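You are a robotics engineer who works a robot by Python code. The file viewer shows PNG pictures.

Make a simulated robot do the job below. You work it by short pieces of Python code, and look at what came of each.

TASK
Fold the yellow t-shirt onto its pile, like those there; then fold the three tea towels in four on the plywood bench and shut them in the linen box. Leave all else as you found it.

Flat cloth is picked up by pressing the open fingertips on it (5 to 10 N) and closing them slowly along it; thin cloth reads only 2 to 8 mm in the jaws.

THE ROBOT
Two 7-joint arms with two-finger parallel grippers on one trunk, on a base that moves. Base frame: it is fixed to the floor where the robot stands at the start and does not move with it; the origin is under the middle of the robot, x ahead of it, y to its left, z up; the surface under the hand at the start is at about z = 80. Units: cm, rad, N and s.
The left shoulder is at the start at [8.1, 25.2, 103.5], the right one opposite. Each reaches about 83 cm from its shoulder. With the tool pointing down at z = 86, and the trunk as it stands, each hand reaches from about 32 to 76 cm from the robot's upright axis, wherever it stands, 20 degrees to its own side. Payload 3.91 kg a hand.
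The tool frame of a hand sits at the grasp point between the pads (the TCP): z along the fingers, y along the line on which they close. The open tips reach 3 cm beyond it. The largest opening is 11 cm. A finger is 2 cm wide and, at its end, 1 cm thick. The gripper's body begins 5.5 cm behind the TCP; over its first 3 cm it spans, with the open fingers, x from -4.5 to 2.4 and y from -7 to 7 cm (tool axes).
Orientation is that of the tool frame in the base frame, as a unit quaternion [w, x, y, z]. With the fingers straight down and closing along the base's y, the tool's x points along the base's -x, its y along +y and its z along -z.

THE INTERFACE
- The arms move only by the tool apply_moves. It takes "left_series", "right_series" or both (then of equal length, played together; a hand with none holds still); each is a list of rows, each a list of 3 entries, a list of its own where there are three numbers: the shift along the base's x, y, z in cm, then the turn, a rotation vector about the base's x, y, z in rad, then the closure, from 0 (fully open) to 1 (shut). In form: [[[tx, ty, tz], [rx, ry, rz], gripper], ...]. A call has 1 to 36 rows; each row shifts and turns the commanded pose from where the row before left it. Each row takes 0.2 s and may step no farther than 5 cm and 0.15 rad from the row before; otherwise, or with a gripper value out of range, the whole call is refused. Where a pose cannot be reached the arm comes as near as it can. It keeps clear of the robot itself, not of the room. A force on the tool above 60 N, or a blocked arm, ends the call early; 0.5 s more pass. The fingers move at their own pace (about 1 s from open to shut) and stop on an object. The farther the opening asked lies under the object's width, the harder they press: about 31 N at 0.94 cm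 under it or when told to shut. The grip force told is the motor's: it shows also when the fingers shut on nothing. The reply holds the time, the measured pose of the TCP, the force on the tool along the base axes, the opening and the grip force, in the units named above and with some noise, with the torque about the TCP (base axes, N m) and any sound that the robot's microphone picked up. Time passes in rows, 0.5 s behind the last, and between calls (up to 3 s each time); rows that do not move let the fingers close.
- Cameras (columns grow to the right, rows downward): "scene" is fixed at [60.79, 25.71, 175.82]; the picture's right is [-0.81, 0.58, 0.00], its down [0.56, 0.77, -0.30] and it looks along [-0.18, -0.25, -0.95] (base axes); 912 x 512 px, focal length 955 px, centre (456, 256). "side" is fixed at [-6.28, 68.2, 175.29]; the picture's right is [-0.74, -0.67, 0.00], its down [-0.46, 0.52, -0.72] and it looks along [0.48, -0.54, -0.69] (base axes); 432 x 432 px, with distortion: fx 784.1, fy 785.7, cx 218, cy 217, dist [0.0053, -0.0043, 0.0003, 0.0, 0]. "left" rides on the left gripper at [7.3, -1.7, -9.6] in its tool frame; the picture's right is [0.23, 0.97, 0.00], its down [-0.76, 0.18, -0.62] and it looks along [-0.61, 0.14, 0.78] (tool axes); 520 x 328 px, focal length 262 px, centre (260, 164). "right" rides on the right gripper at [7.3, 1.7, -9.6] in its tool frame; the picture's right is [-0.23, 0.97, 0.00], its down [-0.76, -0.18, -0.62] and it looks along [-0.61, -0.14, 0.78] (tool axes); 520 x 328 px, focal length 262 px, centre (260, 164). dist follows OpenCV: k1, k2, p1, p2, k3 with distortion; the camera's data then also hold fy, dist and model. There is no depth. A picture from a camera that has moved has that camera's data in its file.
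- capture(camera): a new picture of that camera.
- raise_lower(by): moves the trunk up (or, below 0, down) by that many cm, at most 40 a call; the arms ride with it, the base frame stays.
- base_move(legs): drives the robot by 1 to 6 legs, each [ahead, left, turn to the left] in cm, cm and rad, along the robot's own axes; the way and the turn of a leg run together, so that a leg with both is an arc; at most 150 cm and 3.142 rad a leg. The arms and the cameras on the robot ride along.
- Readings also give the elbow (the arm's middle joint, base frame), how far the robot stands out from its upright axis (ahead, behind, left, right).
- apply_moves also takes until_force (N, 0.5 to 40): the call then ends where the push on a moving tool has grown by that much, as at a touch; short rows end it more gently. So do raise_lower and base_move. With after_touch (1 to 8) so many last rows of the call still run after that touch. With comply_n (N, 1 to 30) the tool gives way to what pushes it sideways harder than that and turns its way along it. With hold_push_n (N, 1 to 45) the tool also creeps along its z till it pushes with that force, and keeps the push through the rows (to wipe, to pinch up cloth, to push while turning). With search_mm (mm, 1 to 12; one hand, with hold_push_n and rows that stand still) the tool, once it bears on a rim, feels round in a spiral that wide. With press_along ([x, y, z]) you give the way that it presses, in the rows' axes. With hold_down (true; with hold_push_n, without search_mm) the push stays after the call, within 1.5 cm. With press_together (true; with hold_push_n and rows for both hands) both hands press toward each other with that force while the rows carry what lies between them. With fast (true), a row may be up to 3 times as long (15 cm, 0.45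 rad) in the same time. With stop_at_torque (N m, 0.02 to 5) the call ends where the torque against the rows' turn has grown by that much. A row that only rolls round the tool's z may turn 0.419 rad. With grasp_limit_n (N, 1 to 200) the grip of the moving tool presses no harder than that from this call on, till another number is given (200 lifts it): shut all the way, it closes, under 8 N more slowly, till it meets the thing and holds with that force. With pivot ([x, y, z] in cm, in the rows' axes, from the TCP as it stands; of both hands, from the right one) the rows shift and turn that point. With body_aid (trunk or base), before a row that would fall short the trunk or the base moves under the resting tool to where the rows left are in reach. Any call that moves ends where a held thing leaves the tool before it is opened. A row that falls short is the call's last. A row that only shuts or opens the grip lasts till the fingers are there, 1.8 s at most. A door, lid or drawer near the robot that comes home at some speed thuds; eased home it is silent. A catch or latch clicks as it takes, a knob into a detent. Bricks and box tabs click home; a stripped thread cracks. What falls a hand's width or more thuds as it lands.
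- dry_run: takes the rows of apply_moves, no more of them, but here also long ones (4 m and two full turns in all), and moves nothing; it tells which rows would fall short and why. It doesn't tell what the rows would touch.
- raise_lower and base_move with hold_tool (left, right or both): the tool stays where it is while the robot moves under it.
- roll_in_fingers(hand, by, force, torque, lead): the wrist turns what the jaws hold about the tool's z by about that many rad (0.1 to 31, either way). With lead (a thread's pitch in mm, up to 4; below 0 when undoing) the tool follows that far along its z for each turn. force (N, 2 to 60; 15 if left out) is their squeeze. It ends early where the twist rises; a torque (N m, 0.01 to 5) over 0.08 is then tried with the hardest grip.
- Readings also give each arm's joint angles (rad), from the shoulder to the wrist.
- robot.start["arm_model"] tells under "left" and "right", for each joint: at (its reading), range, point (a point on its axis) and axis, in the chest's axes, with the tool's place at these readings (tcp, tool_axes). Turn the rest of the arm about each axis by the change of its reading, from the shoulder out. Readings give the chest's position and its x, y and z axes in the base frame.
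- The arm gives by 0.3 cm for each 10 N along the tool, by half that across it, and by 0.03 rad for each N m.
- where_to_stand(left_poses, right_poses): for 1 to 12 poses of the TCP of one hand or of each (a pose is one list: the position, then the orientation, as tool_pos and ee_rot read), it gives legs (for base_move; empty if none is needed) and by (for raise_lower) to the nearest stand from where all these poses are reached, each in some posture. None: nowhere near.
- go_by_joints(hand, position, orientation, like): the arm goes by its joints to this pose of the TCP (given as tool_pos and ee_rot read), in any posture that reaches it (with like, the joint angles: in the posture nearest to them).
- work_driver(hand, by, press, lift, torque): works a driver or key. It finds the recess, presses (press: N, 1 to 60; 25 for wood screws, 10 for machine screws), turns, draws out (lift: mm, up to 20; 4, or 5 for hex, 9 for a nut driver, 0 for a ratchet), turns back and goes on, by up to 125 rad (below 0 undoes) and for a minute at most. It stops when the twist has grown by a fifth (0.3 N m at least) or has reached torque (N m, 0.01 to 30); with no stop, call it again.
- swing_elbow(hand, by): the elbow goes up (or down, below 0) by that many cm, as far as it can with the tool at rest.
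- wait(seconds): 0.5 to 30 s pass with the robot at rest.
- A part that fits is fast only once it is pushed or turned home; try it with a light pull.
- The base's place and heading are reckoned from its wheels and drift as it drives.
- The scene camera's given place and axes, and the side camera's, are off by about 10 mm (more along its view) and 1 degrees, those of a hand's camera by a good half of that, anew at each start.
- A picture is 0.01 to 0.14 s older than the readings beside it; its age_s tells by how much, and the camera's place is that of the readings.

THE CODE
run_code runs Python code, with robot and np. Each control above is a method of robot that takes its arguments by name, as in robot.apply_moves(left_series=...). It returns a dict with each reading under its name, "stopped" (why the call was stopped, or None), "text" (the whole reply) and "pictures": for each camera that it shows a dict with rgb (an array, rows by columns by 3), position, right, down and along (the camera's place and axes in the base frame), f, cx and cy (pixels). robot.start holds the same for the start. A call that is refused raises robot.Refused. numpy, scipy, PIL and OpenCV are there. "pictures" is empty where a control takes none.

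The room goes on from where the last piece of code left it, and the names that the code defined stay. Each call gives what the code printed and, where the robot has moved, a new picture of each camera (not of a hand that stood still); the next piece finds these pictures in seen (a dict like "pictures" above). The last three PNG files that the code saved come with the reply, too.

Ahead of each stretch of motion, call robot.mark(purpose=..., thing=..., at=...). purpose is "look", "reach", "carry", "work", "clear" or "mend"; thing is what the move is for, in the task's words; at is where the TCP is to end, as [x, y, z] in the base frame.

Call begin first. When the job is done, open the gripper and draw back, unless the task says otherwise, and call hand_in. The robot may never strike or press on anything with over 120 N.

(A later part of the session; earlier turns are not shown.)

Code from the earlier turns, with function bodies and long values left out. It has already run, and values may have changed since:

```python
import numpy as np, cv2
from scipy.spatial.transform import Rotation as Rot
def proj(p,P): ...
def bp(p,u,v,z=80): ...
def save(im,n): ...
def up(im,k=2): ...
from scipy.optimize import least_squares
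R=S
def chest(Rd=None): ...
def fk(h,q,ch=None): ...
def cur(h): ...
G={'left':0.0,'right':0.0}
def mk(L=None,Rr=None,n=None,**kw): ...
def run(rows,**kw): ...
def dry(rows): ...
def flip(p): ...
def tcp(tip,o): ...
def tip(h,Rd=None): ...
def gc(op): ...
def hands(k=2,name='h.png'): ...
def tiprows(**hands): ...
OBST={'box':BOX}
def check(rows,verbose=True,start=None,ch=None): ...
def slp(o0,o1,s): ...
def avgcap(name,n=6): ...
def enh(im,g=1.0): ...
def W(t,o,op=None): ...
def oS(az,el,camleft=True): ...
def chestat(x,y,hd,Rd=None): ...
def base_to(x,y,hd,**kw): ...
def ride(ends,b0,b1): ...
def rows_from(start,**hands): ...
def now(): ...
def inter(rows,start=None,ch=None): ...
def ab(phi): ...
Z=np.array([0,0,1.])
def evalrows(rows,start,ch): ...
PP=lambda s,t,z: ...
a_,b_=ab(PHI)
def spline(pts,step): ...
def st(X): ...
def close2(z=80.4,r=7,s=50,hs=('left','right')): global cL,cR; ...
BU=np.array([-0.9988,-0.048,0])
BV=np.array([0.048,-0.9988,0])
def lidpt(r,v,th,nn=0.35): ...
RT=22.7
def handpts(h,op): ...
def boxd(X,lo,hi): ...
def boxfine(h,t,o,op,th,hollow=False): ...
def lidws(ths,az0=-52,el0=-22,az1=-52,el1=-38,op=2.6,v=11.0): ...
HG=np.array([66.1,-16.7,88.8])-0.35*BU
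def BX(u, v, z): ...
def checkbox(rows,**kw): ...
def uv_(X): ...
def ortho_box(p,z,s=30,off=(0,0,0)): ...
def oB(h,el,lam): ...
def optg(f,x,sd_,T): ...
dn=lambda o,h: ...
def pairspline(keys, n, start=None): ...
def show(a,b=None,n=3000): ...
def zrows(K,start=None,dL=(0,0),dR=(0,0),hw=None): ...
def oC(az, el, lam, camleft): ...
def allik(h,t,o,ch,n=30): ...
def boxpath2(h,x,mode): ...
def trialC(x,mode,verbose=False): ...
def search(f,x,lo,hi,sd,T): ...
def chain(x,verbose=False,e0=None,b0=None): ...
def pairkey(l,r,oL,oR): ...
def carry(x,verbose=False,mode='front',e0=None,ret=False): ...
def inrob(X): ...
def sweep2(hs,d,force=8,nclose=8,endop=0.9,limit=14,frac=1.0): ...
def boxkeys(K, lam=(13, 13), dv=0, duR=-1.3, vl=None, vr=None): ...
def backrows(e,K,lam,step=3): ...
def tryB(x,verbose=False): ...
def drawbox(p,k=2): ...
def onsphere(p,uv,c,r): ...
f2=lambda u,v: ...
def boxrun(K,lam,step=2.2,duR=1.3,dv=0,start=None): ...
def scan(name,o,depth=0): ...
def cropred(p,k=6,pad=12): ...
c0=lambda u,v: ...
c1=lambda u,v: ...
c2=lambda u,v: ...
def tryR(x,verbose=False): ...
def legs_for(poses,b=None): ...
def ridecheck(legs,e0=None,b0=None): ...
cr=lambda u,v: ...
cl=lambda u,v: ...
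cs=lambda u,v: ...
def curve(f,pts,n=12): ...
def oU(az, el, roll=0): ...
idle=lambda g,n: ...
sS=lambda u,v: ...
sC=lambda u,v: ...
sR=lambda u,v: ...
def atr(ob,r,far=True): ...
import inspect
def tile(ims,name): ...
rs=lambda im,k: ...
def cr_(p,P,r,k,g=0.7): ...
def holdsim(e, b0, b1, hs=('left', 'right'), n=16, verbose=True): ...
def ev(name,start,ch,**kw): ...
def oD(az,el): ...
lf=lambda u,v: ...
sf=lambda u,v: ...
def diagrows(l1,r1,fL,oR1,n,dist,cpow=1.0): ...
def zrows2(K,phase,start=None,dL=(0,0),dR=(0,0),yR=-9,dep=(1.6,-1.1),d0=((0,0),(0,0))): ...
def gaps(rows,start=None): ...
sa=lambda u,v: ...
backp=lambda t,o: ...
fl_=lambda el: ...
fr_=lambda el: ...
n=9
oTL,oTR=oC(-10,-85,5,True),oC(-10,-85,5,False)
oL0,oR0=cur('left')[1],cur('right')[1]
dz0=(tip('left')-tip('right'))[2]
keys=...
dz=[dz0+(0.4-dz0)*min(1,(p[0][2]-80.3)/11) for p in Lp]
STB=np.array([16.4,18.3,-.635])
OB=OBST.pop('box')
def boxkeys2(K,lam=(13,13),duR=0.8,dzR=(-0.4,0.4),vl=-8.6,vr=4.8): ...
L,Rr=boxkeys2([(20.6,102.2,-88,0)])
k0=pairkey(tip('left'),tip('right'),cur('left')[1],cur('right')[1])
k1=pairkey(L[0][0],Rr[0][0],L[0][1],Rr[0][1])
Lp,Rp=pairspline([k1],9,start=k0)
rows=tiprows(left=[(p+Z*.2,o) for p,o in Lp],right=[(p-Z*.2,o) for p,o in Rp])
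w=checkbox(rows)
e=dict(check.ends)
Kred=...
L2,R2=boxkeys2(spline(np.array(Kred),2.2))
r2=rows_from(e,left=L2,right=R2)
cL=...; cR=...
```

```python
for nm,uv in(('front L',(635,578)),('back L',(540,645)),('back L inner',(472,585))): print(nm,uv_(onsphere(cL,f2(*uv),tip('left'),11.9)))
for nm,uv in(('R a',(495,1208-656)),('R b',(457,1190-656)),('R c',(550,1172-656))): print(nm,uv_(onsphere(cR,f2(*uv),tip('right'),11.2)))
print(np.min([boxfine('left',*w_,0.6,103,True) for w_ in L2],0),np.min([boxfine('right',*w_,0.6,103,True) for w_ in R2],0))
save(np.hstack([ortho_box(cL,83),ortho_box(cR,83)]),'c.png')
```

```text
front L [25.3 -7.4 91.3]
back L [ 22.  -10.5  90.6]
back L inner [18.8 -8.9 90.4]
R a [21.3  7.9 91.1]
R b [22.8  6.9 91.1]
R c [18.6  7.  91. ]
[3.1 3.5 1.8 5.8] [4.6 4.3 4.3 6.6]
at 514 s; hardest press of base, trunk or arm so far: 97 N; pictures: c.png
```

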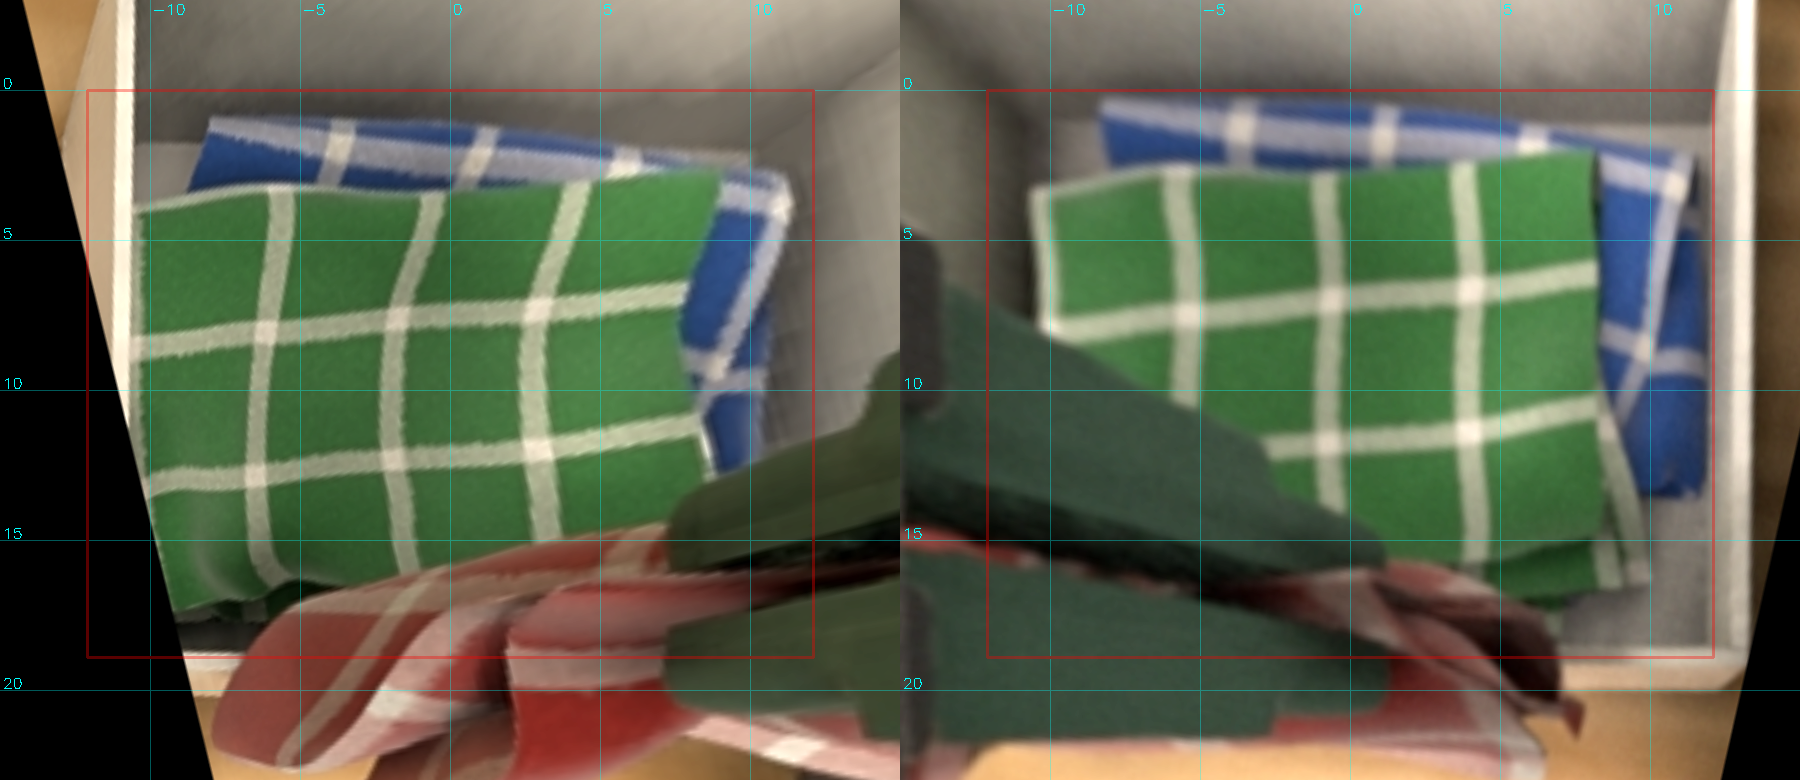

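```python
Kred=[(20.6,102.2,-88,0),(22.0,101.2,-93,0),(22.6,99,-95,0),(21.3,96.4,-94,0),(17.5,94.0,-90,0.1),(13.5,91.8,-85,.3),(9,88.8,-79,.7),(5.9,86.1,-76,1)]
L2,R2=boxkeys2(spline(np.array(Kred),2.0));rows=tiprows(left=L2,right=R2);w=checkbox(rows);inter(rows)
print(np.min([boxfine('left',*w_,0.6,103,True) for w_ in L2],0),np.min([boxfine('right',*w_,0.6,103,True) for w_ in R2],0))
if w>1.2 and dry(rows):
    run(rows);print(R['stopped'],uv_(tip('left')),uv_(tip('right')),R['right_elbow'],R['left_opening'],R['right_opening'],R['left_force'],R['right_force'],R['left_joint angles'])
    cR=avgcap('right',5);cL=avgcap('left',5);save(np.vstack([drawbox(cL),drawbox(cR)]),'h.png')
```

```text
left clear {} elbow end [ 53.74  12.39 117.25] zmin 117.3 maxerr 0.0 q [ 1.58 -0.16 -1.9   0.84  1.31 -1.05  0.3 ]
right clear {'Rwall': (1.7, 'elb')} elbow end [ 24.09 -26.68 114.08] zmin 114.1 maxerr 0.0 q [ 1.44  0.29 -1.48  0.9   1.1  -1.12 -1.59]
arm-arm: fore-fore 13.4 fore-hand 13.0 hand-hand 13.0
[3.1 3.6 1.8 5.9] [4.5 4.4 4.1 6.7]
13 rows: every row is in reach
None [ 5.9 -8.7 86.1] [ 6.7  4.7 86.5] [24.0, -26.6, 114.0] 0.43 0.4 [0.0, 0.6, 0.1] [0.0, 0.6, -0.4] [1.574, -0.155, -1.897, 0.846, 1.304, -1.054, 0.305]
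at 518 s; hardest press of base, trunk or arm so far: 97 N; pictures: scene, right, left, side, h.png
```

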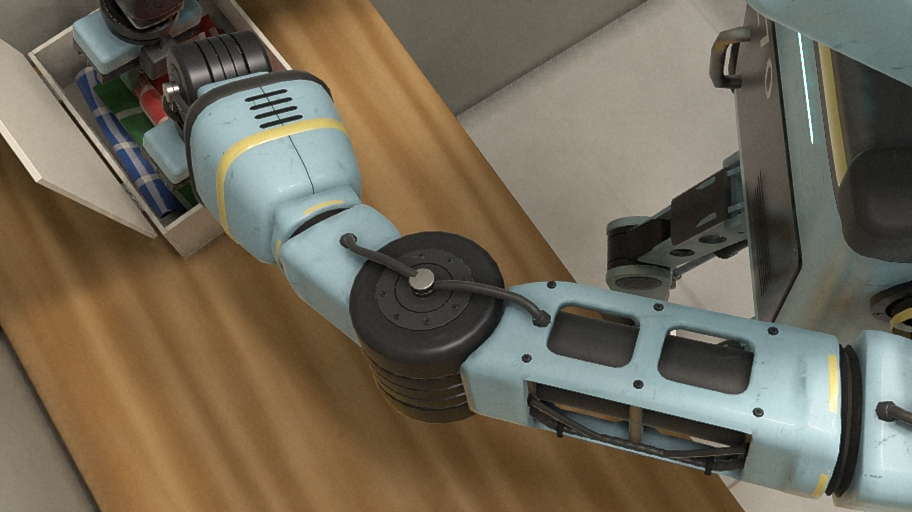

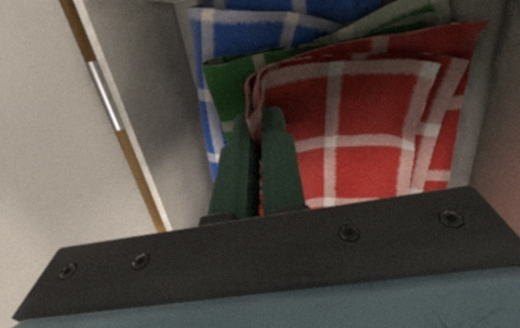

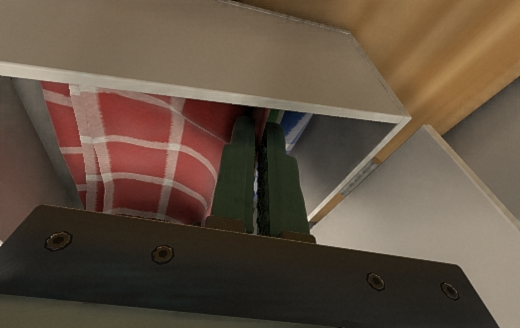

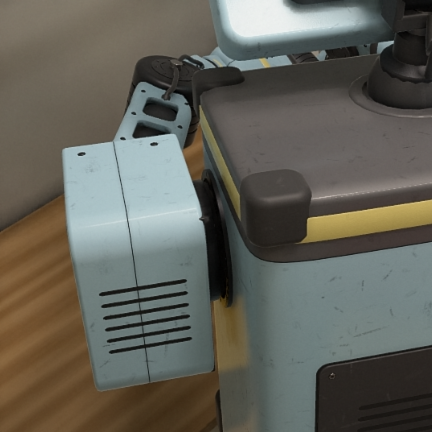

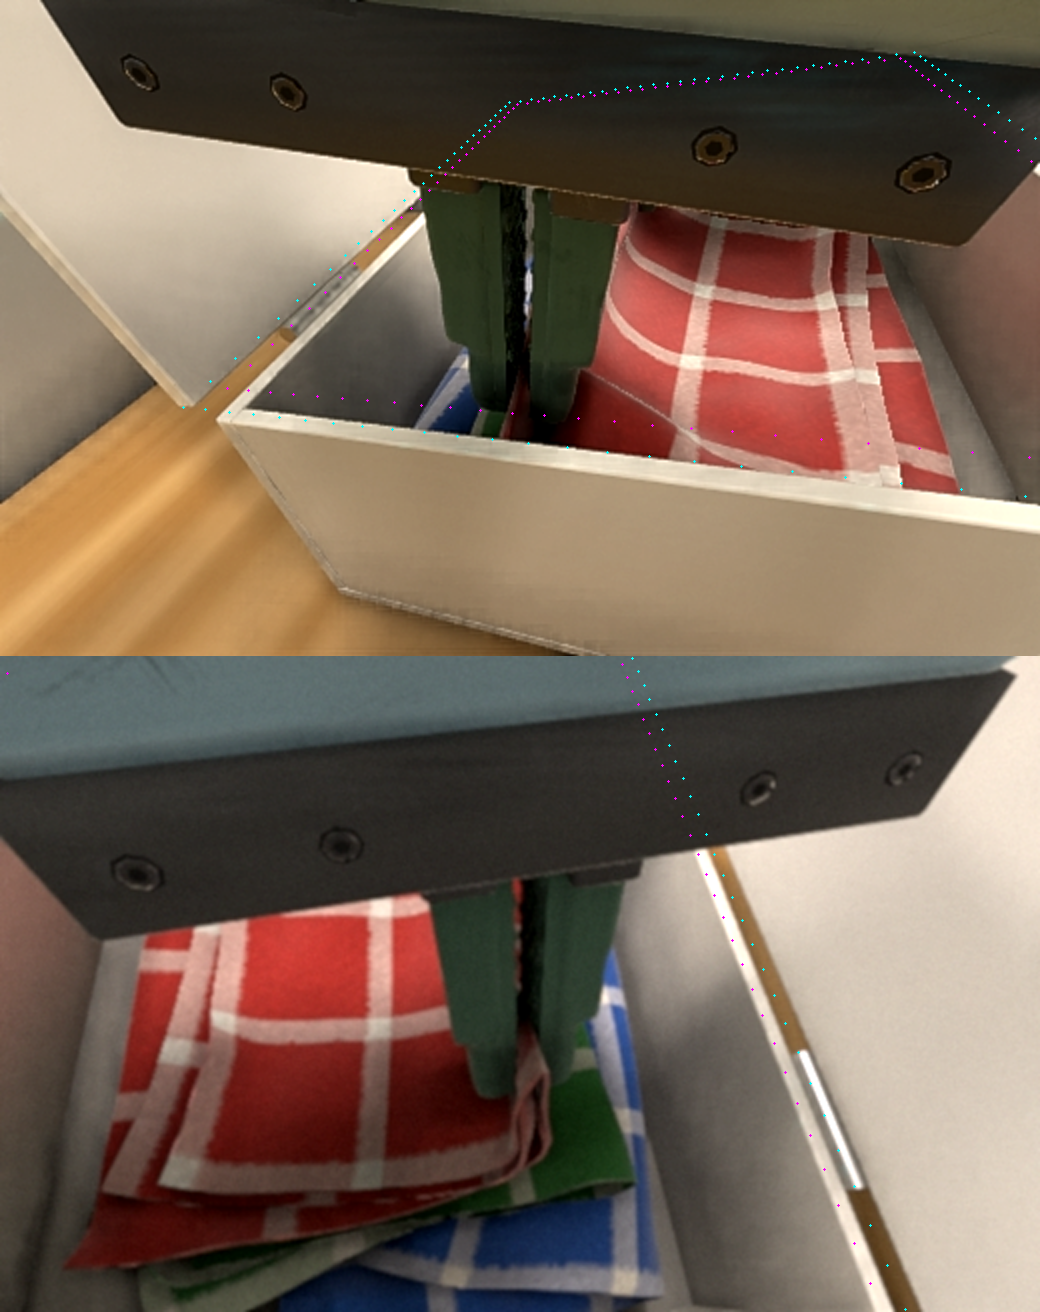

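```python
oL=oB('left',-77,13);oR=oB('right',-77,13)
zl=-oL.as_matrix()[:,2];zr=-oR.as_matrix()[:,2]
pL=BX(5.5,-8.55,85.0);pR=BX(6.4,4.85,85.1)
L=[(pL,oL,1),(pL-BU*0.4,oL,gc(2.6)),(pL-BU*0.8+zl*0.4,oL,gc(3.8)),(pL-BU*.9+zl*2.3,oL,gc(3.8)),(pL+zl*5.5,oL,gc(3.8)),(pL+BU*1.2+zl*8.5,oL,gc(3.8)),(pL+BU*2.5+zl*10.3,oL,gc(3.8))]
Rr=[(pR,oR,1),(pR-BU*0.5,oR,gc(2.4)),(pR-BU*1.0+zr*0.4,oR,gc(3.8)),(pR-BU*1.1+zr*2.3,oR,gc(3.8)),(pR+zr*5.5,oR,gc(3.8)),(pR+BU*1.2+zr*8.5,oR,gc(3.8)),(pR+BU*2.5+zr*10.3,oR,gc(3.8))]
rows=tiprows(left=L,right=Rr)
print([boxfine('left',w_[0],w_[1],3.8,103,True) for w_ in L[:4]],[boxfine('right',w_[0],w_[1],3.8,103,True) for w_ in Rr[:4]])
w=checkbox(rows);inter(rows)
if w>1.3 and dry(rows):
    robot.mark(purpose='clear',thing='red tea towel',at=list(map(float,tcp(Rr[-1][0],oR))))
    run(rows);print(R['stopped'],uv_(tip('left')),uv_(tip('right')))
    cR=avgcap('right',5);cL=avgcap('left',5);save(np.vstack([up(enh(flip(cL)),2),up(enh(flip(cR)),2)]),'h.png')
    save(np.hstack([ortho_box(cL,83.2),ortho_box(cR,83.5)]),'c.png')
```

```text
[array([2.2, 2.8, 1.6, 4.1]), array([2.2, 2.4, 1.6, 3.7]), array([2.6, 2.2, 1.6, 3.3]), array([4.4, 3. , 1.6, 3.5])] [array([4.2, 3.6, 3.6, 4.9]), array([4.6, 3.1, 3.1, 4.4]), array([5.2, 2.8, 2.7, 3.9]), array([5.9, 3.5, 3. , 4.2])]
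left clear {} elbow end [ 57.03  14.42 123.31] zmin 116.3 maxerr 0.0 q [ 1.76 -0.05 -1.84  1.23  1.34 -1.2   0.51]
right clear {'Rwall': (2.8, 'cam')} elbow end [ 19.12 -31.33 117.65] zmin 113.5 maxerr 0.0 q [ 1.53  0.5  -1.45  1.35  1.11 -1.34 -1.41]
arm-arm: fore-fore 13.4 fore-hand 13.2 hand-hand 13.2
7 rows: every row is in reach
None [ 10.2 -10.8  94.7] [11.2  2.7 94.9]
at 520 s; hardest press of base, trunk or arm so far: 97 N; pictures: scene, right, left, side, h.png, c.png
```

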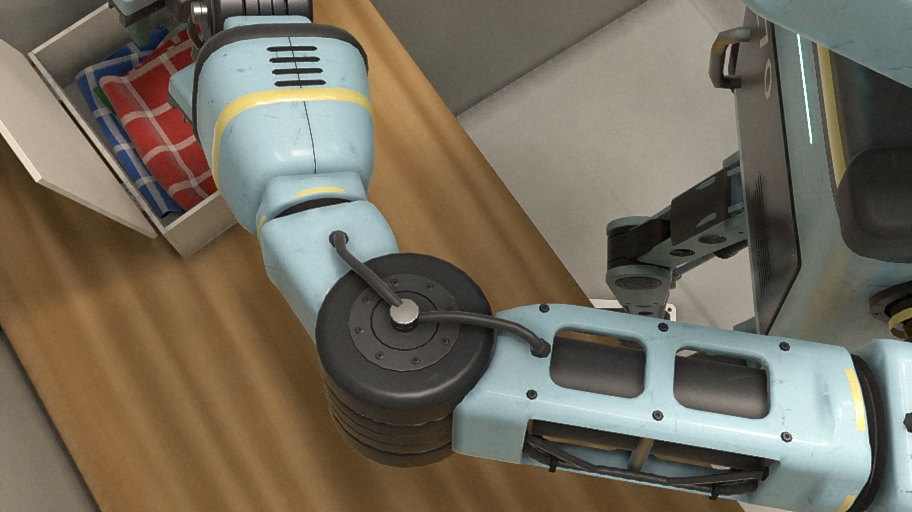

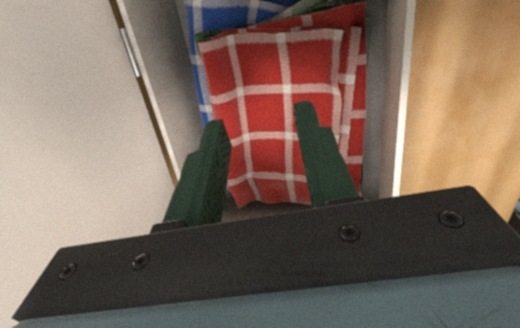

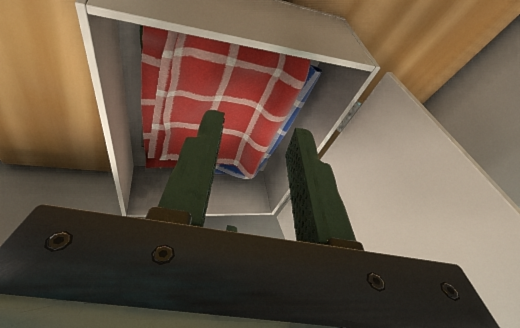

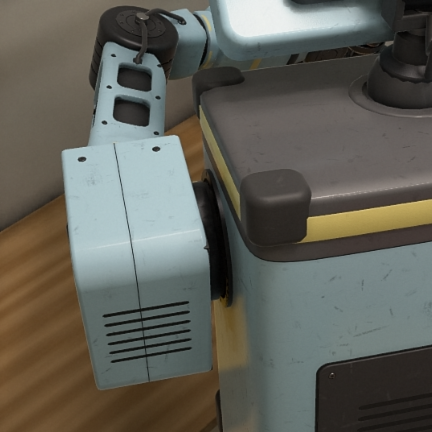

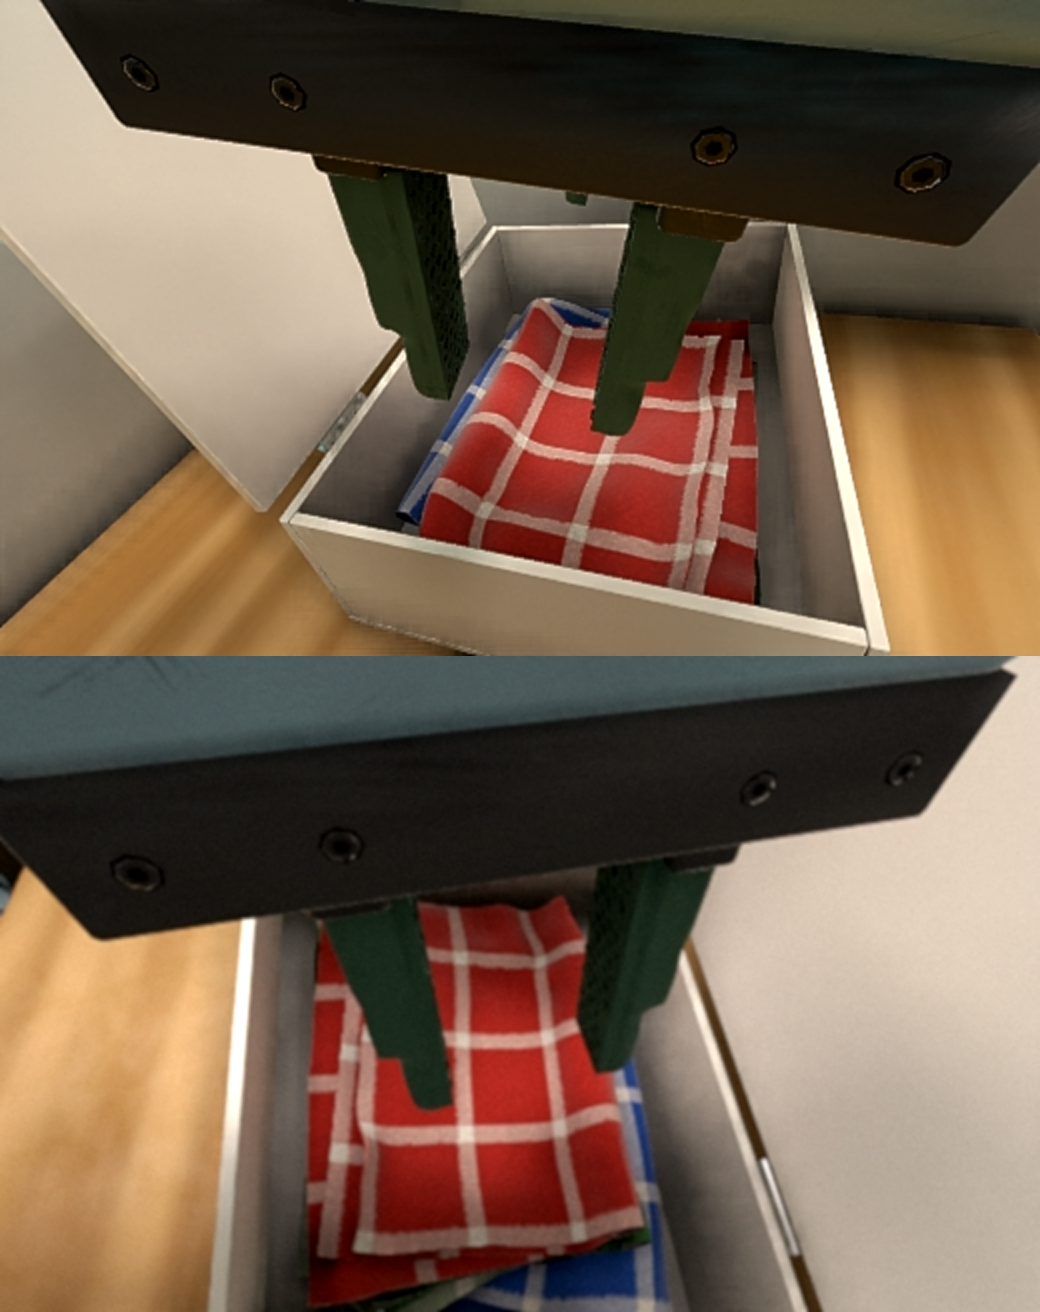

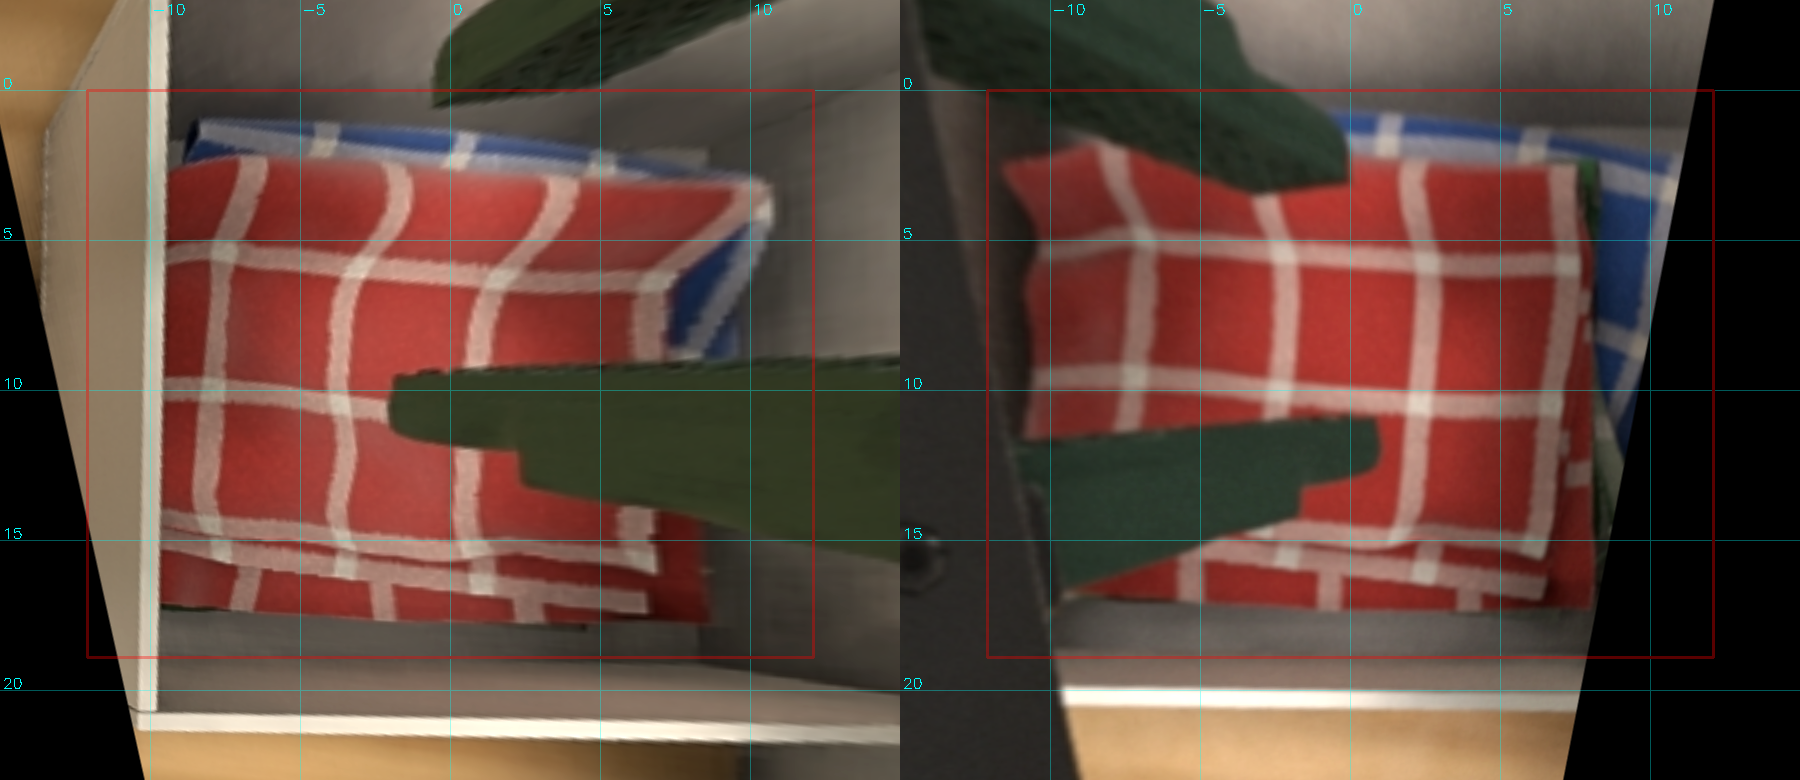

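```python
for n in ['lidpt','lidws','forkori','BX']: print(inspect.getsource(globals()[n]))
print(HG,BU,BV,R['robot x, y, heading'],R['left_joint angles'],R['right_joint angles'],R['left_elbow'],R['right_elbow'],tip('left'),tip('right'))
for th in(104,90,60,30,0):
    w_=lidws([th],az0=-59,az1=-54)[0];print(th,np.round(w_[0],1),np.round(w_[1].as_matrix().T,2).tolist())
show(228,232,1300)
```

```text
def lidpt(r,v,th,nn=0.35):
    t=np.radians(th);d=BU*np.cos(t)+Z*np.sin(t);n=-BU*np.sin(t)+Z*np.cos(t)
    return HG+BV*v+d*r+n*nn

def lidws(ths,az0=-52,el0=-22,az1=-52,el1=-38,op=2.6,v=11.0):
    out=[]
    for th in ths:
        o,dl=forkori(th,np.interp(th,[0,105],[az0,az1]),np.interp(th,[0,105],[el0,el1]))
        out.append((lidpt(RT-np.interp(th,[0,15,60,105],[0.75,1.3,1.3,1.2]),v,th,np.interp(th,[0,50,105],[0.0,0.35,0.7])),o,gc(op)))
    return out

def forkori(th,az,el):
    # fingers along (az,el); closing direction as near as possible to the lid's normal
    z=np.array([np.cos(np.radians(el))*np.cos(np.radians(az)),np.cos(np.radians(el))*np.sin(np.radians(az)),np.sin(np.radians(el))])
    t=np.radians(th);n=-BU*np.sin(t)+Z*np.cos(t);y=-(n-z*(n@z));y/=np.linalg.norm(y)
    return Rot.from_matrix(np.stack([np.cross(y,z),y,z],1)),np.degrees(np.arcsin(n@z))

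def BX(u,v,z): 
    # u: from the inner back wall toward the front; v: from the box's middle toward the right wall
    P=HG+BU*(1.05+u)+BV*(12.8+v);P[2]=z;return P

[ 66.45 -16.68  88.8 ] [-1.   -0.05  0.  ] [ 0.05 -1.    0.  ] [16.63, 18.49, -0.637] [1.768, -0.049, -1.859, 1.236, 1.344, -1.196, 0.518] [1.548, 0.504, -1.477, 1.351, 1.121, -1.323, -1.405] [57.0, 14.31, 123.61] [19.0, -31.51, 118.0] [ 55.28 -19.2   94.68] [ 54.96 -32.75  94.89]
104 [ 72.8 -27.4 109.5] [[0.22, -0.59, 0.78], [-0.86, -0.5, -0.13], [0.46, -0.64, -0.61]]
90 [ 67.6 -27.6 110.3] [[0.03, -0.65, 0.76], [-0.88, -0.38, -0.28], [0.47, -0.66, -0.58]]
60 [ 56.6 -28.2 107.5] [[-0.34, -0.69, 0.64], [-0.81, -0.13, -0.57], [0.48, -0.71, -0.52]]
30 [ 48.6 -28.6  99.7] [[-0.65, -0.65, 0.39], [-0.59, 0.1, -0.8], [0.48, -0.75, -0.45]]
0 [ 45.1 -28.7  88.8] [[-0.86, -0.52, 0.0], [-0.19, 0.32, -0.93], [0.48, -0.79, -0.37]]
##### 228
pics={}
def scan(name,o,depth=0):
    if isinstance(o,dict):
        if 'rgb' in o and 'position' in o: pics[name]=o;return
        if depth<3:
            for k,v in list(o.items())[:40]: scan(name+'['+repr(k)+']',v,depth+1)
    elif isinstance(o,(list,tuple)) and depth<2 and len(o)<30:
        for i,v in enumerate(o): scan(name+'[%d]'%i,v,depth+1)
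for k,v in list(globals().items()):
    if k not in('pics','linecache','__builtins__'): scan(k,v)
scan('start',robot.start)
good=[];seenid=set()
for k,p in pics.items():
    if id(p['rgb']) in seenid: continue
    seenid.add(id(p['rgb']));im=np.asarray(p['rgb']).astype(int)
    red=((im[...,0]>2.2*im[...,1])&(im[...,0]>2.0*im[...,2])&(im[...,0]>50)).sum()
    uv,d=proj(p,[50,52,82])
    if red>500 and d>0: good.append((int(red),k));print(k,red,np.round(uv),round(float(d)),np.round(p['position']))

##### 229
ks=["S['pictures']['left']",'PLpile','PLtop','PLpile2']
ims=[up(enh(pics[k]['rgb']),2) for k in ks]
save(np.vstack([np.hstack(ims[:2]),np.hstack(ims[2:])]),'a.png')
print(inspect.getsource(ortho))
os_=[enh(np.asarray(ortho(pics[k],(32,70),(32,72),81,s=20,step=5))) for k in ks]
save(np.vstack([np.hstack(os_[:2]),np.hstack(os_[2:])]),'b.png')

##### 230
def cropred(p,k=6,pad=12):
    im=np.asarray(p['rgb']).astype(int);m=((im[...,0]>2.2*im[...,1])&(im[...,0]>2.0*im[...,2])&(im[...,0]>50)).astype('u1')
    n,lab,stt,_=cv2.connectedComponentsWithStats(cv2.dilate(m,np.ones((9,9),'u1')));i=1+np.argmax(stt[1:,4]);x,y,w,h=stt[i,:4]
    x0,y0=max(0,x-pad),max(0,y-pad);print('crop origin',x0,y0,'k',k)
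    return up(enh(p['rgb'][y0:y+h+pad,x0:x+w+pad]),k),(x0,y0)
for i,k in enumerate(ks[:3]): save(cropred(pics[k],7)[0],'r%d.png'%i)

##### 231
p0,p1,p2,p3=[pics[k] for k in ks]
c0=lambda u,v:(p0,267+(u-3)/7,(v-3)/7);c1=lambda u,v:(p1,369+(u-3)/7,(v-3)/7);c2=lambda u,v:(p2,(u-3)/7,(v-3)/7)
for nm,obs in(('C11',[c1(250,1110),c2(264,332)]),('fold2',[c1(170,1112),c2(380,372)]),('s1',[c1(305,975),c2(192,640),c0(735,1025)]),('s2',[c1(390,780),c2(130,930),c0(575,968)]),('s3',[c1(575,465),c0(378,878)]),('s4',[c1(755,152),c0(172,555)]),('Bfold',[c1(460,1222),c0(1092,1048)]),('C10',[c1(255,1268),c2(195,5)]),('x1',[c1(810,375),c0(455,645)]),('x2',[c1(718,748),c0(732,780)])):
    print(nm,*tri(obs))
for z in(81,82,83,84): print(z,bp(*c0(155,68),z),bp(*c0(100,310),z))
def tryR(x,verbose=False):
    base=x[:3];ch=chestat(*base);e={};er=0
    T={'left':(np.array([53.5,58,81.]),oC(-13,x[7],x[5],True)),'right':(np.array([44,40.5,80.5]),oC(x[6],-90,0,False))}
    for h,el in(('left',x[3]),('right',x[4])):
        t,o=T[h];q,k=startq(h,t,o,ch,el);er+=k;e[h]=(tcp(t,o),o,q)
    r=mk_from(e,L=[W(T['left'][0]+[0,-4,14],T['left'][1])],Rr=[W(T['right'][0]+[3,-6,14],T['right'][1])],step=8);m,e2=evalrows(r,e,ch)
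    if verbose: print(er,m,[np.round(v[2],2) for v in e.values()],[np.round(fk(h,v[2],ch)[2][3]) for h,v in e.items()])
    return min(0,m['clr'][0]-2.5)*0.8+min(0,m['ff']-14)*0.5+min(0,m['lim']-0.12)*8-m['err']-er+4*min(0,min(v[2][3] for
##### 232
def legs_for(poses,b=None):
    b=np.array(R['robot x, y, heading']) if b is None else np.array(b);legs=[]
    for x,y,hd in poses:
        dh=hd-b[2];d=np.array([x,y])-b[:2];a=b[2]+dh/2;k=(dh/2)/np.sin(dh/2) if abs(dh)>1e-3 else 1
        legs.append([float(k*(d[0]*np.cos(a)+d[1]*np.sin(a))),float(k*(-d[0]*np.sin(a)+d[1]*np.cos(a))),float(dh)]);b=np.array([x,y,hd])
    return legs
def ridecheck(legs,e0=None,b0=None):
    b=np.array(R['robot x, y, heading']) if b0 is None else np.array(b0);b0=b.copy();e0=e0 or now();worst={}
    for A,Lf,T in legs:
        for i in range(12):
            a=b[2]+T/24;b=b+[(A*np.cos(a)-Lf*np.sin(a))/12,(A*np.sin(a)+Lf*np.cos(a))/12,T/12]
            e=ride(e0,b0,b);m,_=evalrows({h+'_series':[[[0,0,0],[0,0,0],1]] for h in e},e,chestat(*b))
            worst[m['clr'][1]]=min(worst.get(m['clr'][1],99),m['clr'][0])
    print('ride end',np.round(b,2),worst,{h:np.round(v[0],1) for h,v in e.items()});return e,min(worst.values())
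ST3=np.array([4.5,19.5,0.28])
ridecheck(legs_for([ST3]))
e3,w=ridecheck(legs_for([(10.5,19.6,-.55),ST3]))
at 520 s; hardest press of base, trunk or arm so far: 97 N; pictures: none, as the robot has not moved
```

```python
ths=np.array([103,100,96,91,85,78,71,64,57,50,43,36,29,23,17,12,8,5,3,1.5,0])
def lidplan(base,az0,az1,el0=-22,el1=-38,verbose=True,tL=(56,12,104),oLr=None):
    b0=np.array(R['robot x, y, heading']);base=np.array(base)
    ws=lidws(ths,az0=az0,az1=az1,el0=el0,el1=el1);o=ws[0][1];zt=o.as_matrix()[:,2];pre=ws[0][0]-5*zt
    bk=lambda t,o:ride({'h':(np.array(t,float),o,0)},base,b0)['h'][:2]
    pR_,oR_=bk(pre,o);pL_,oL_=bk(tL,oLr or oS(-20,-70))
    r=mk(L=[W(tip('left')+[-1,5,5],slp(cur('left')[1],oL_,.25)),W(pL_,oL_)],Rr=[W(tip('right')+[0,3,10],slp(cur('right')[1],oR_,.35)),W(pR_,oR_)],step=3.5,rstep=.12)
    OB=OBST.pop('box');OL=OBST.pop('lid')
    try:
        m,e=evalrows(r,now(),chest());print('pre',len(r['left_series']),m,np.round(pR_,1),np.round(pL_,1),np.round(e['right'][2],2))
        e=ride(e,b0,base);ch=chestat(*base)
        r2=rows_from(e,right=[(ws[0][0]-2.5*zt,o)]+ws+[(ws[-1][0]-4*ws[-1][1].as_matrix()[:,2],ws[-1][1])]);m,e2=evalrows(r2,e,ch);print('shut',m,np.round(e2['right'][2],2),np.round(fk('right',e2['right'][2],ch)[2][3],1))
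    finally: OBST['box']=OB;OBST['lid']=OL
    print('fine',np.min([boxfine('right',w[0],w[1],2.6,th) for th,w in zip(ths,ws)],0))
bn=R['robot x, y, heading']
for base in(bn,(16.1,21.3,-.345),(16.1,22,-.45)):
    for az0,az1 in((-59,-54),(-65,-54)):
        print(base,az0,az1);lidplan(base,az0,az1)
```

```text
[16.63, 18.49, -0.637] -59 -54
pre 12 {'err': np.float64(0.0), 'clr': (3.9, 'relb/Rwall'), 'ff': np.float64(13.5), 'lim': 0.08} [ 70.2 -24.2 112.6] [ 56.  12. 104.] [ 1.84  0.03 -1.63  1.13  0.75 -1.42 -1.48]
shut {'err': np.float64(0.0), 'clr': (3.5, 'relb/Rwall'), 'ff': np.float64(27.5), 'lim': 0.08} [ 1.14  0.59 -1.73  2.   -0.24 -1.81  0.33] [ 12.3 -29.7 106.8]
fine [1.7 1.6 0.6 0.4]
[16.63, 18.49, -0.637] -65 -54
pre 12 {'err': np.float64(0.0), 'clr': (3.9, 'relb/Rwall'), 'ff': np.float64(13.5), 'lim': 0.08} [ 70.2 -24.2 112.6] [ 56.  12. 104.] [ 1.84  0.03 -1.63  1.12  0.75 -1.42 -1.48]
shut {'err': np.float64(0.0), 'clr': (4.1, 'relb/Rwall'), 'ff': np.float64(27.2), 'lim': 0.08} [ 1.15  0.52 -1.72  1.94 -0.19 -1.91  0.37] [ 14.4 -28.6 106.4]
fine [0.6 0.6 0.5 0.4]
(16.1, 21.3, -0.345) -59 -54
pre 8 {'err': np.float64(0.0), 'clr': (4.2, 'relb/Rwall'), 'ff': np.float64(12.1), 'lim': 0.38} [ 55.3 -40.6 112.6] [ 52.2  -1.9 104. ] [ 1.86  0.5  -1.65  1.49  0.74 -1.56 -1.36]
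shut {'err': np.float64(0.0), 'clr': (1.6, 'relb/Rwall'), 'ff': np.float64(27.5), 'lim': 0.1} [ 1.1   0.92 -1.76  2.17 -0.21 -1.91  0.52] [ 17.3 -32.2 110.1]
fine [1.7 1.6 0.6 0.4]
(16.1, 21.3, -0.345) -65 -54
pre 8 {'err': np.float64(0.0), 'clr': (4.2, 'relb/Rwall'), 'ff': np.float64(12.1), 'lim': 0.38} [ 55.3 -40.6 112.6] [ 52.2  -1.9 104. ] [ 1.86  0.5  -1.66  1.49  0.74 -1.56 -1.36]
shut {'err': np.float64(0.0), 'clr': (2.1, 'relb/Rwall'), 'ff': np.float64(27.2), 'lim': 0.03} [ 0.9   0.86 -1.49  2.12 -0.27 -1.97  0.4 ] [ 16.3 -30.2 106.3]
fine [0.6 0.6 0.5 0.4]
(16.1, 22, -0.45) -59 -54
pre 8 {'err': np.float64(0.0), 'clr': (4.3, 'relb/Rwall'), 'ff': np.float64(12.2), 'lim': 0.36} [ 61.2 -37.  112.6] [ 54.    1.2 104. ] [ 1.85  0.35 -1.64  1.34  0.74 -1.48 -1.42]
shut {'err': np.float64(0.0), 'clr': (3.3, 'relb/Rwall'), 'ff': np.float64(27.5), 'lim': 0.18} [ 1.11  0.84 -1.72  2.1  -0.23 -1.82  0.43] [ 14.1 -30.3 109.2]
fine [1.7 1.6 0.6 0.4]
(16.1, 22, -0.45) -65 -54
pre 8 {'err': np.float64(0.0), 'clr': (4.3, 'relb/Rwall'), 'ff': np.float64(12.2), 'lim': 0.36} [ 61.2 -37.  112.6] [ 54.    1.2 104. ] [ 1.85  0.35 -1.64  1.34  0.74 -1.48 -1.42]
shut {'err': np.float64(0.0), 'clr': (3.9, 'relb/Rwall'), 'ff': np.float64(27.2), 'lim': 0.09} [ 1.12  0.77 -1.7   2.04 -0.16 -1.92  0.47] [ 16.1 -29.3 108.5]
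fine [0.6 0.6 0.5 0.4]
at 520 s; hardest press of base, trunk or arm so far: 97 N; pictures: none, as the robot has not moved
```

```python
def tabd(h,t,o,op,th):
    X=np.array(t)+o.apply(handpts(h,op)[1])-HG;tt=np.radians(th);d=BU*np.cos(tt)+Z*np.sin(tt);n=-BU*np.sin(tt)+Z*np.cos(tt)
    return boxd(np.stack([X@d,X@BV,X@n],1),np.array([20.65,9,0]),np.array([22.7,16.7,.7])).min()
ws=lidws(ths,az0=-59,az1=-54);oF=ws[0][1];zt=oF.as_matrix()[:,2];pre=ws[0][0]-4.5*zt
oLr=oS(-20,-70)
rows=mk(L=[W(tip('left')+[-1,6,5],slp(cur('left')[1],oLr,.25)),W([56,10,103],oLr,4.5)],Rr=[W([56.5,-30,104],slp(cur('right')[1],oF,.3)),W([63.5,-25.6,111.8],slp(cur('right')[1],oF,.75)),W(pre,oF,3.6)],n=13)
w=checkbox(rows);inter(rows)
def poses(rows,h,start=None):
    p,r=(start or now())[h][:2];o=[]
    for t,w_,g in rows[h+'_series']: p=p+np.array(t);r=Rot.from_rotvec(w_)*r;o.append((p+3*r.as_matrix()[:,2],r,11*(1-g)))
    return o
fr=np.min([list(boxfine('right',*p_,103.5))+[tabd('right',*p_,103.5)] for p_ in poses(rows,'right')],0);flf=np.min([boxfine('left',*p_,103.5) for p_ in poses(rows,'left')],0);print(fr,flf)
if w>1.5 and fr.min()>1.5 and flf.min()>2 and dry(rows):
    robot.mark(purpose='reach',thing='linen box',at=list(map(float,tcp(ws[0][0],oF))))
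    run(rows);print(R['stopped'],tip('right'),R['right_joint angles'],R['right_elbow'],R['right_force'])
    cR=avgcap('right',6);sc=avgcap('scene',5);cL=avgcap('left',5)
    im=up(enh(cR['rgb']),3).copy()
    for P in(lidpt(RT,9,103.5,.7),lidpt(RT,9,103.5,0),lidpt(20.65,9,103.5,0),lidpt(RT,16.7,103.5,.7),lidpt(RT,16.7,103.5,0),lidpt(20.65,16.7,103.5,0),lidpt(20.65,25.65,103.5,0),lidpt(20.65,25.65,103.5,.7),lidpt(.35,25.65,0,0),lidpt(20.65,25.65,0,0)):
        uv,d=proj(cR,np.array([P]));cv2.circle(im,(int(uv[0,0]*3+1),int(uv[0,1]*3+1)),3,(255,0,0),-1)
    save(im,'a.png')
```

```text
left clear {'rail': (4.7, 'elb')} elbow end [ 65.49  37.02 132.66] zmin 124.8 maxerr 0.0 q [ 2.11  0.68 -1.96  2.37  1.31 -1.4   0.43]
right clear {'Rwall': (4.2, 'elb')} elbow end [ 31.16 -20.91 126.53] zmin 118.9 maxerr 0.0 q [ 1.84  0.02 -1.64  1.11  0.75 -1.41 -1.48]
arm-arm: fore-fore 13.7 fore-hand 13.5 hand-hand 13.5
[13.1   6.5   6.9   2.9   2.59] [13.7 10.6  6.5 10.3]
13 rows: every row is in reach
None [ 70.34 -24.49 112.36] [1.829, 0.021, -1.642, 1.103, 0.747, -1.407, -1.482] [31.1, -20.79, 126.49] [-0.1, 0.7, -0.4]
at 524 s; hardest press of base, trunk or arm so far: 97 N; pictures: scene, right, left, side, a.png
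```

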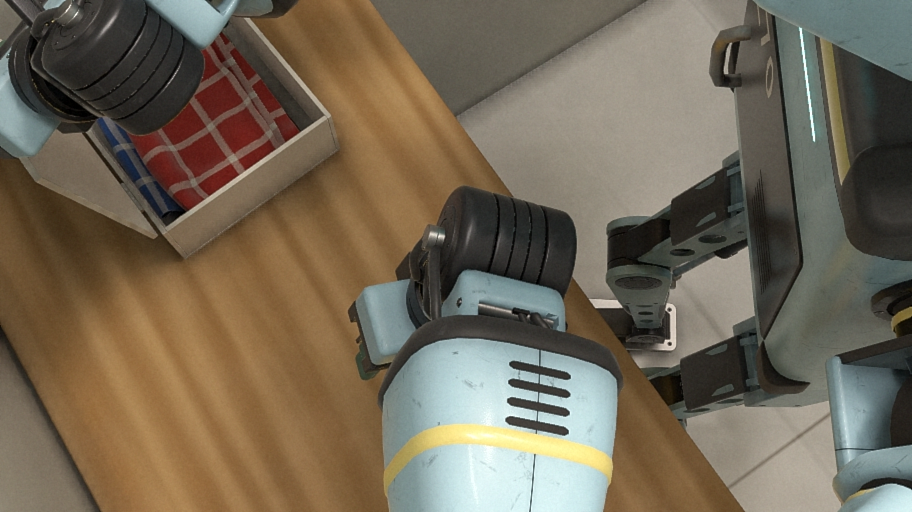

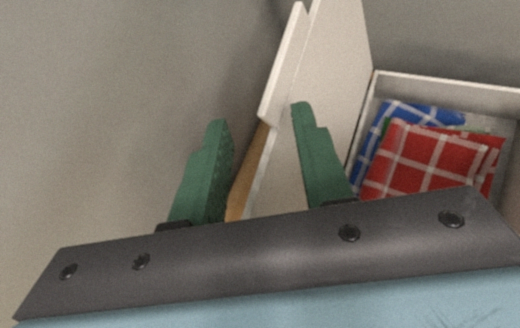

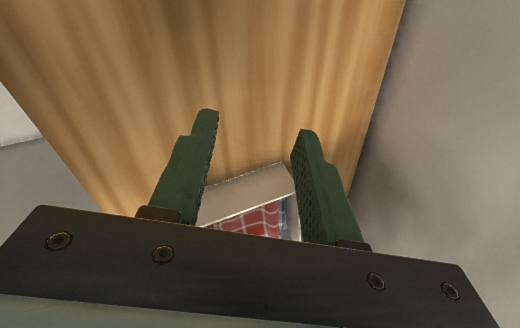

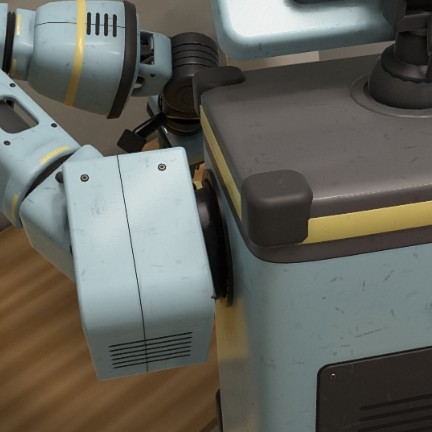

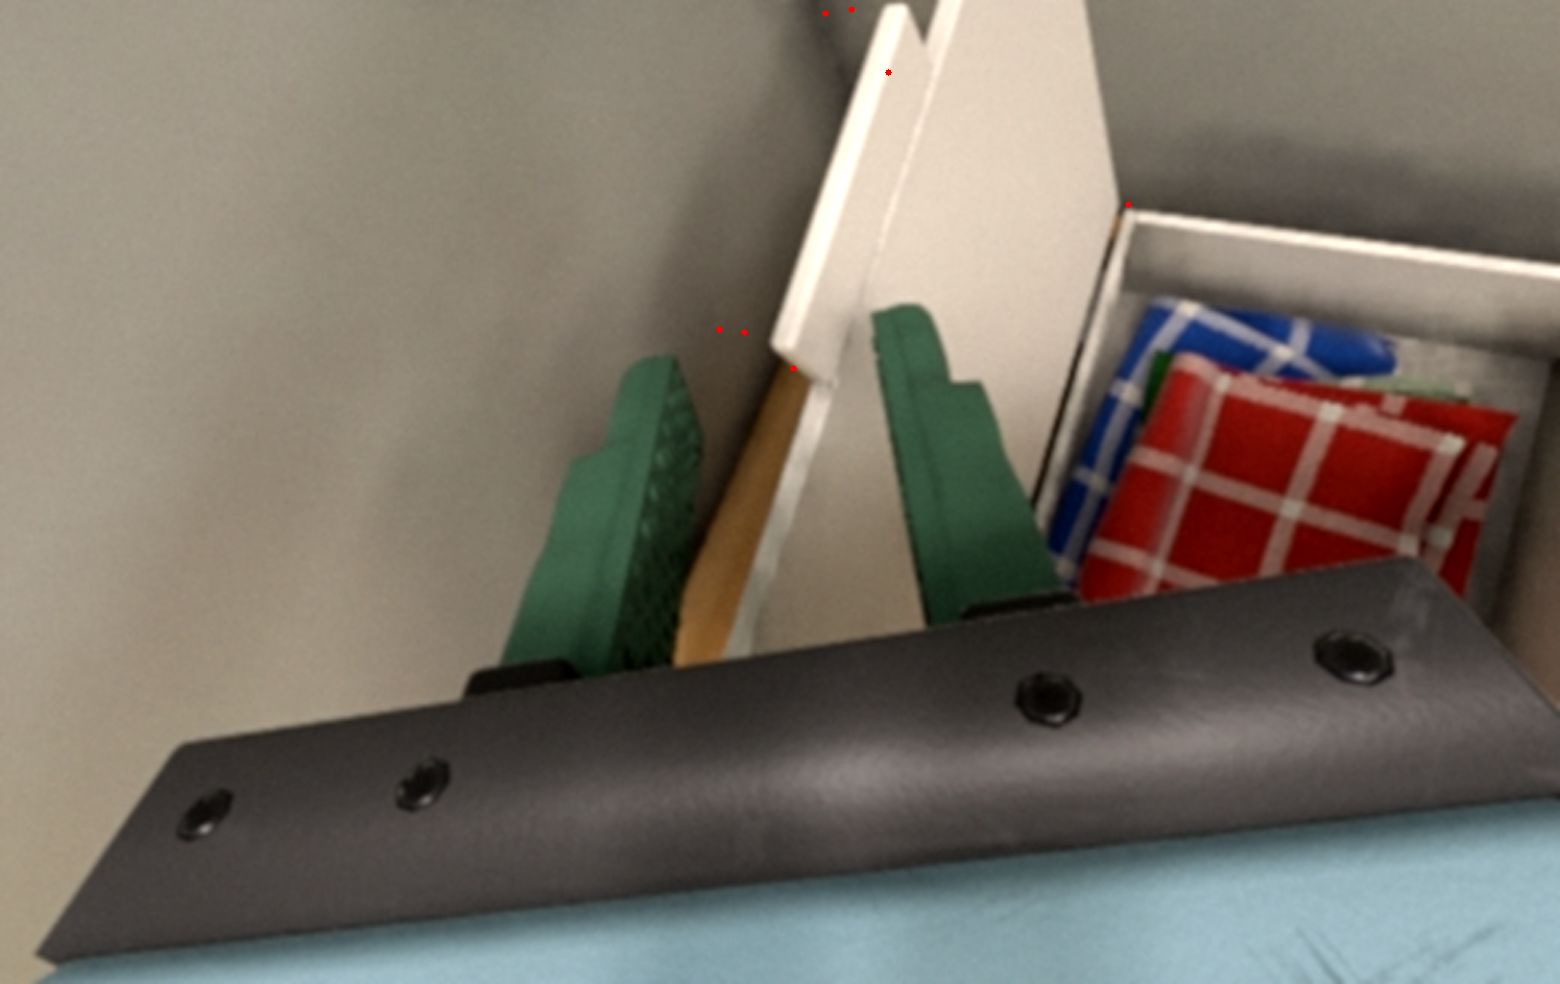

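```python
obs=[((RT,9,.7),(772,346)),((RT,9,0),(792,353)),((RT,16.7,.7),(885,5)),((RT,16.7,0),(906,4)),((20.65,9,0),(828,383)),((20.65,16.7,0),(933,63))]
def rf(x): return np.concatenate([proj(cR,lidpt(r+x[1],v+x[2],x[0],n))[0]*3+1-np.array(uv) for (r,v,n),uv in obs]+[x[1:]*3])
s=least_squares(rf,[101,0,0]);print(s.x,np.round(s.fun,0))
print(proj(cR,lidpt(.35,25.65,0,0))[0]*3+1, uv_(bp(cR,(1128-1)/3,(212-1)/3,88.8)),uv_(bp(cR,(1555-1)/3,(268-1)/3,88.8)))
```

```text
[99.43  0.39 -0.36] [-7. -1.  3. -4. -8. -1.  2. -3.  8.  3.  3.  7.  1. -1.]
[1128.42  204.21] [-0.6 12.5 88.8] [15.4 12.2 88.8]
at 524 s; hardest press of base, trunk or arm so far: 97 N; pictures: none, as the robot has not moved
```

```python
th1=np.array([100,99,96.5,93,88.5,83,77,70.5,63.5,56.5,49.5,42.5,36,30,24.5,19.5,15.5,12.5,10])
ws=lidws(th1,az0=-59,az1=-54);oF=ws[0][1];zt=oF.as_matrix()[:,2];t0=tip('right');o0=cur('right')[1]
app=[(t0*0.55+0.45*(ws[0][0])+(ws[0][0]-4.5*zt-t0)*0.4,slp(o0,oF,.7),gc(3.6)),(ws[0][0]-1.0*zt,oF,gc(3.6)),(ws[0][0],oF,gc(3.2))]
rows=tiprows(right=app+[(ws[0][0],oF,gc(2.6))]+ws[1:]);w=checkbox(rows);inter(rows)
print([round(float(tabd('right',a[0],a[1],3.4,99.6)),2) for a in app],np.min([boxfine('right',w_[0],w_[1],2.6,th) for th,w_ in zip(th1,ws)],0))
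e=dict(check.ends);th2=np.array([8.2,6.7,5.5,4.5,3.6,2.8,2.0,1.2,0.5,0])
r2=rows_from(e,right=lidws(th2,az0=-59,az1=-54));checkbox(r2,start=e)
if w>1.5 and dry({'right_series':rows['right_series']+r2['right_series']}):
    ra={'right_series':rows['right_series'][:4]};rb={'right_series':rows['right_series'][4:]}
    run(ra);print(R['stopped'],R['right_force'],R['right_opening'])
```

```text
right clear {'Rwall': (3.6, 'elb')} elbow end [ 12.99 -31.13 109.88] zmin 109.9 maxerr 0.0 q [ 1.25  0.62 -1.72  1.96 -0.11 -1.71  0.15]
arm-arm: fore-fore 25.5 fore-hand 24.8 hand-hand 24.8
[1.07, 1.03, 0.62] [2.9 1.7 1.7 0.4]
right clear {'Rwall': (4.8, 'elb'), 'bench': (5.5, 'body')} elbow end [ 12.23 -29.91 107.31] zmin 107.3 maxerr 0.0 q [ 1.15  0.6  -1.72  1.88 -0.22 -1.68  0.35]
32 rows: every row is in reach
None [-0.2, 0.8, -0.1] 2.7
at 525 s; hardest press of base, trunk or arm so far: 97 N; pictures: scene, right, side
```

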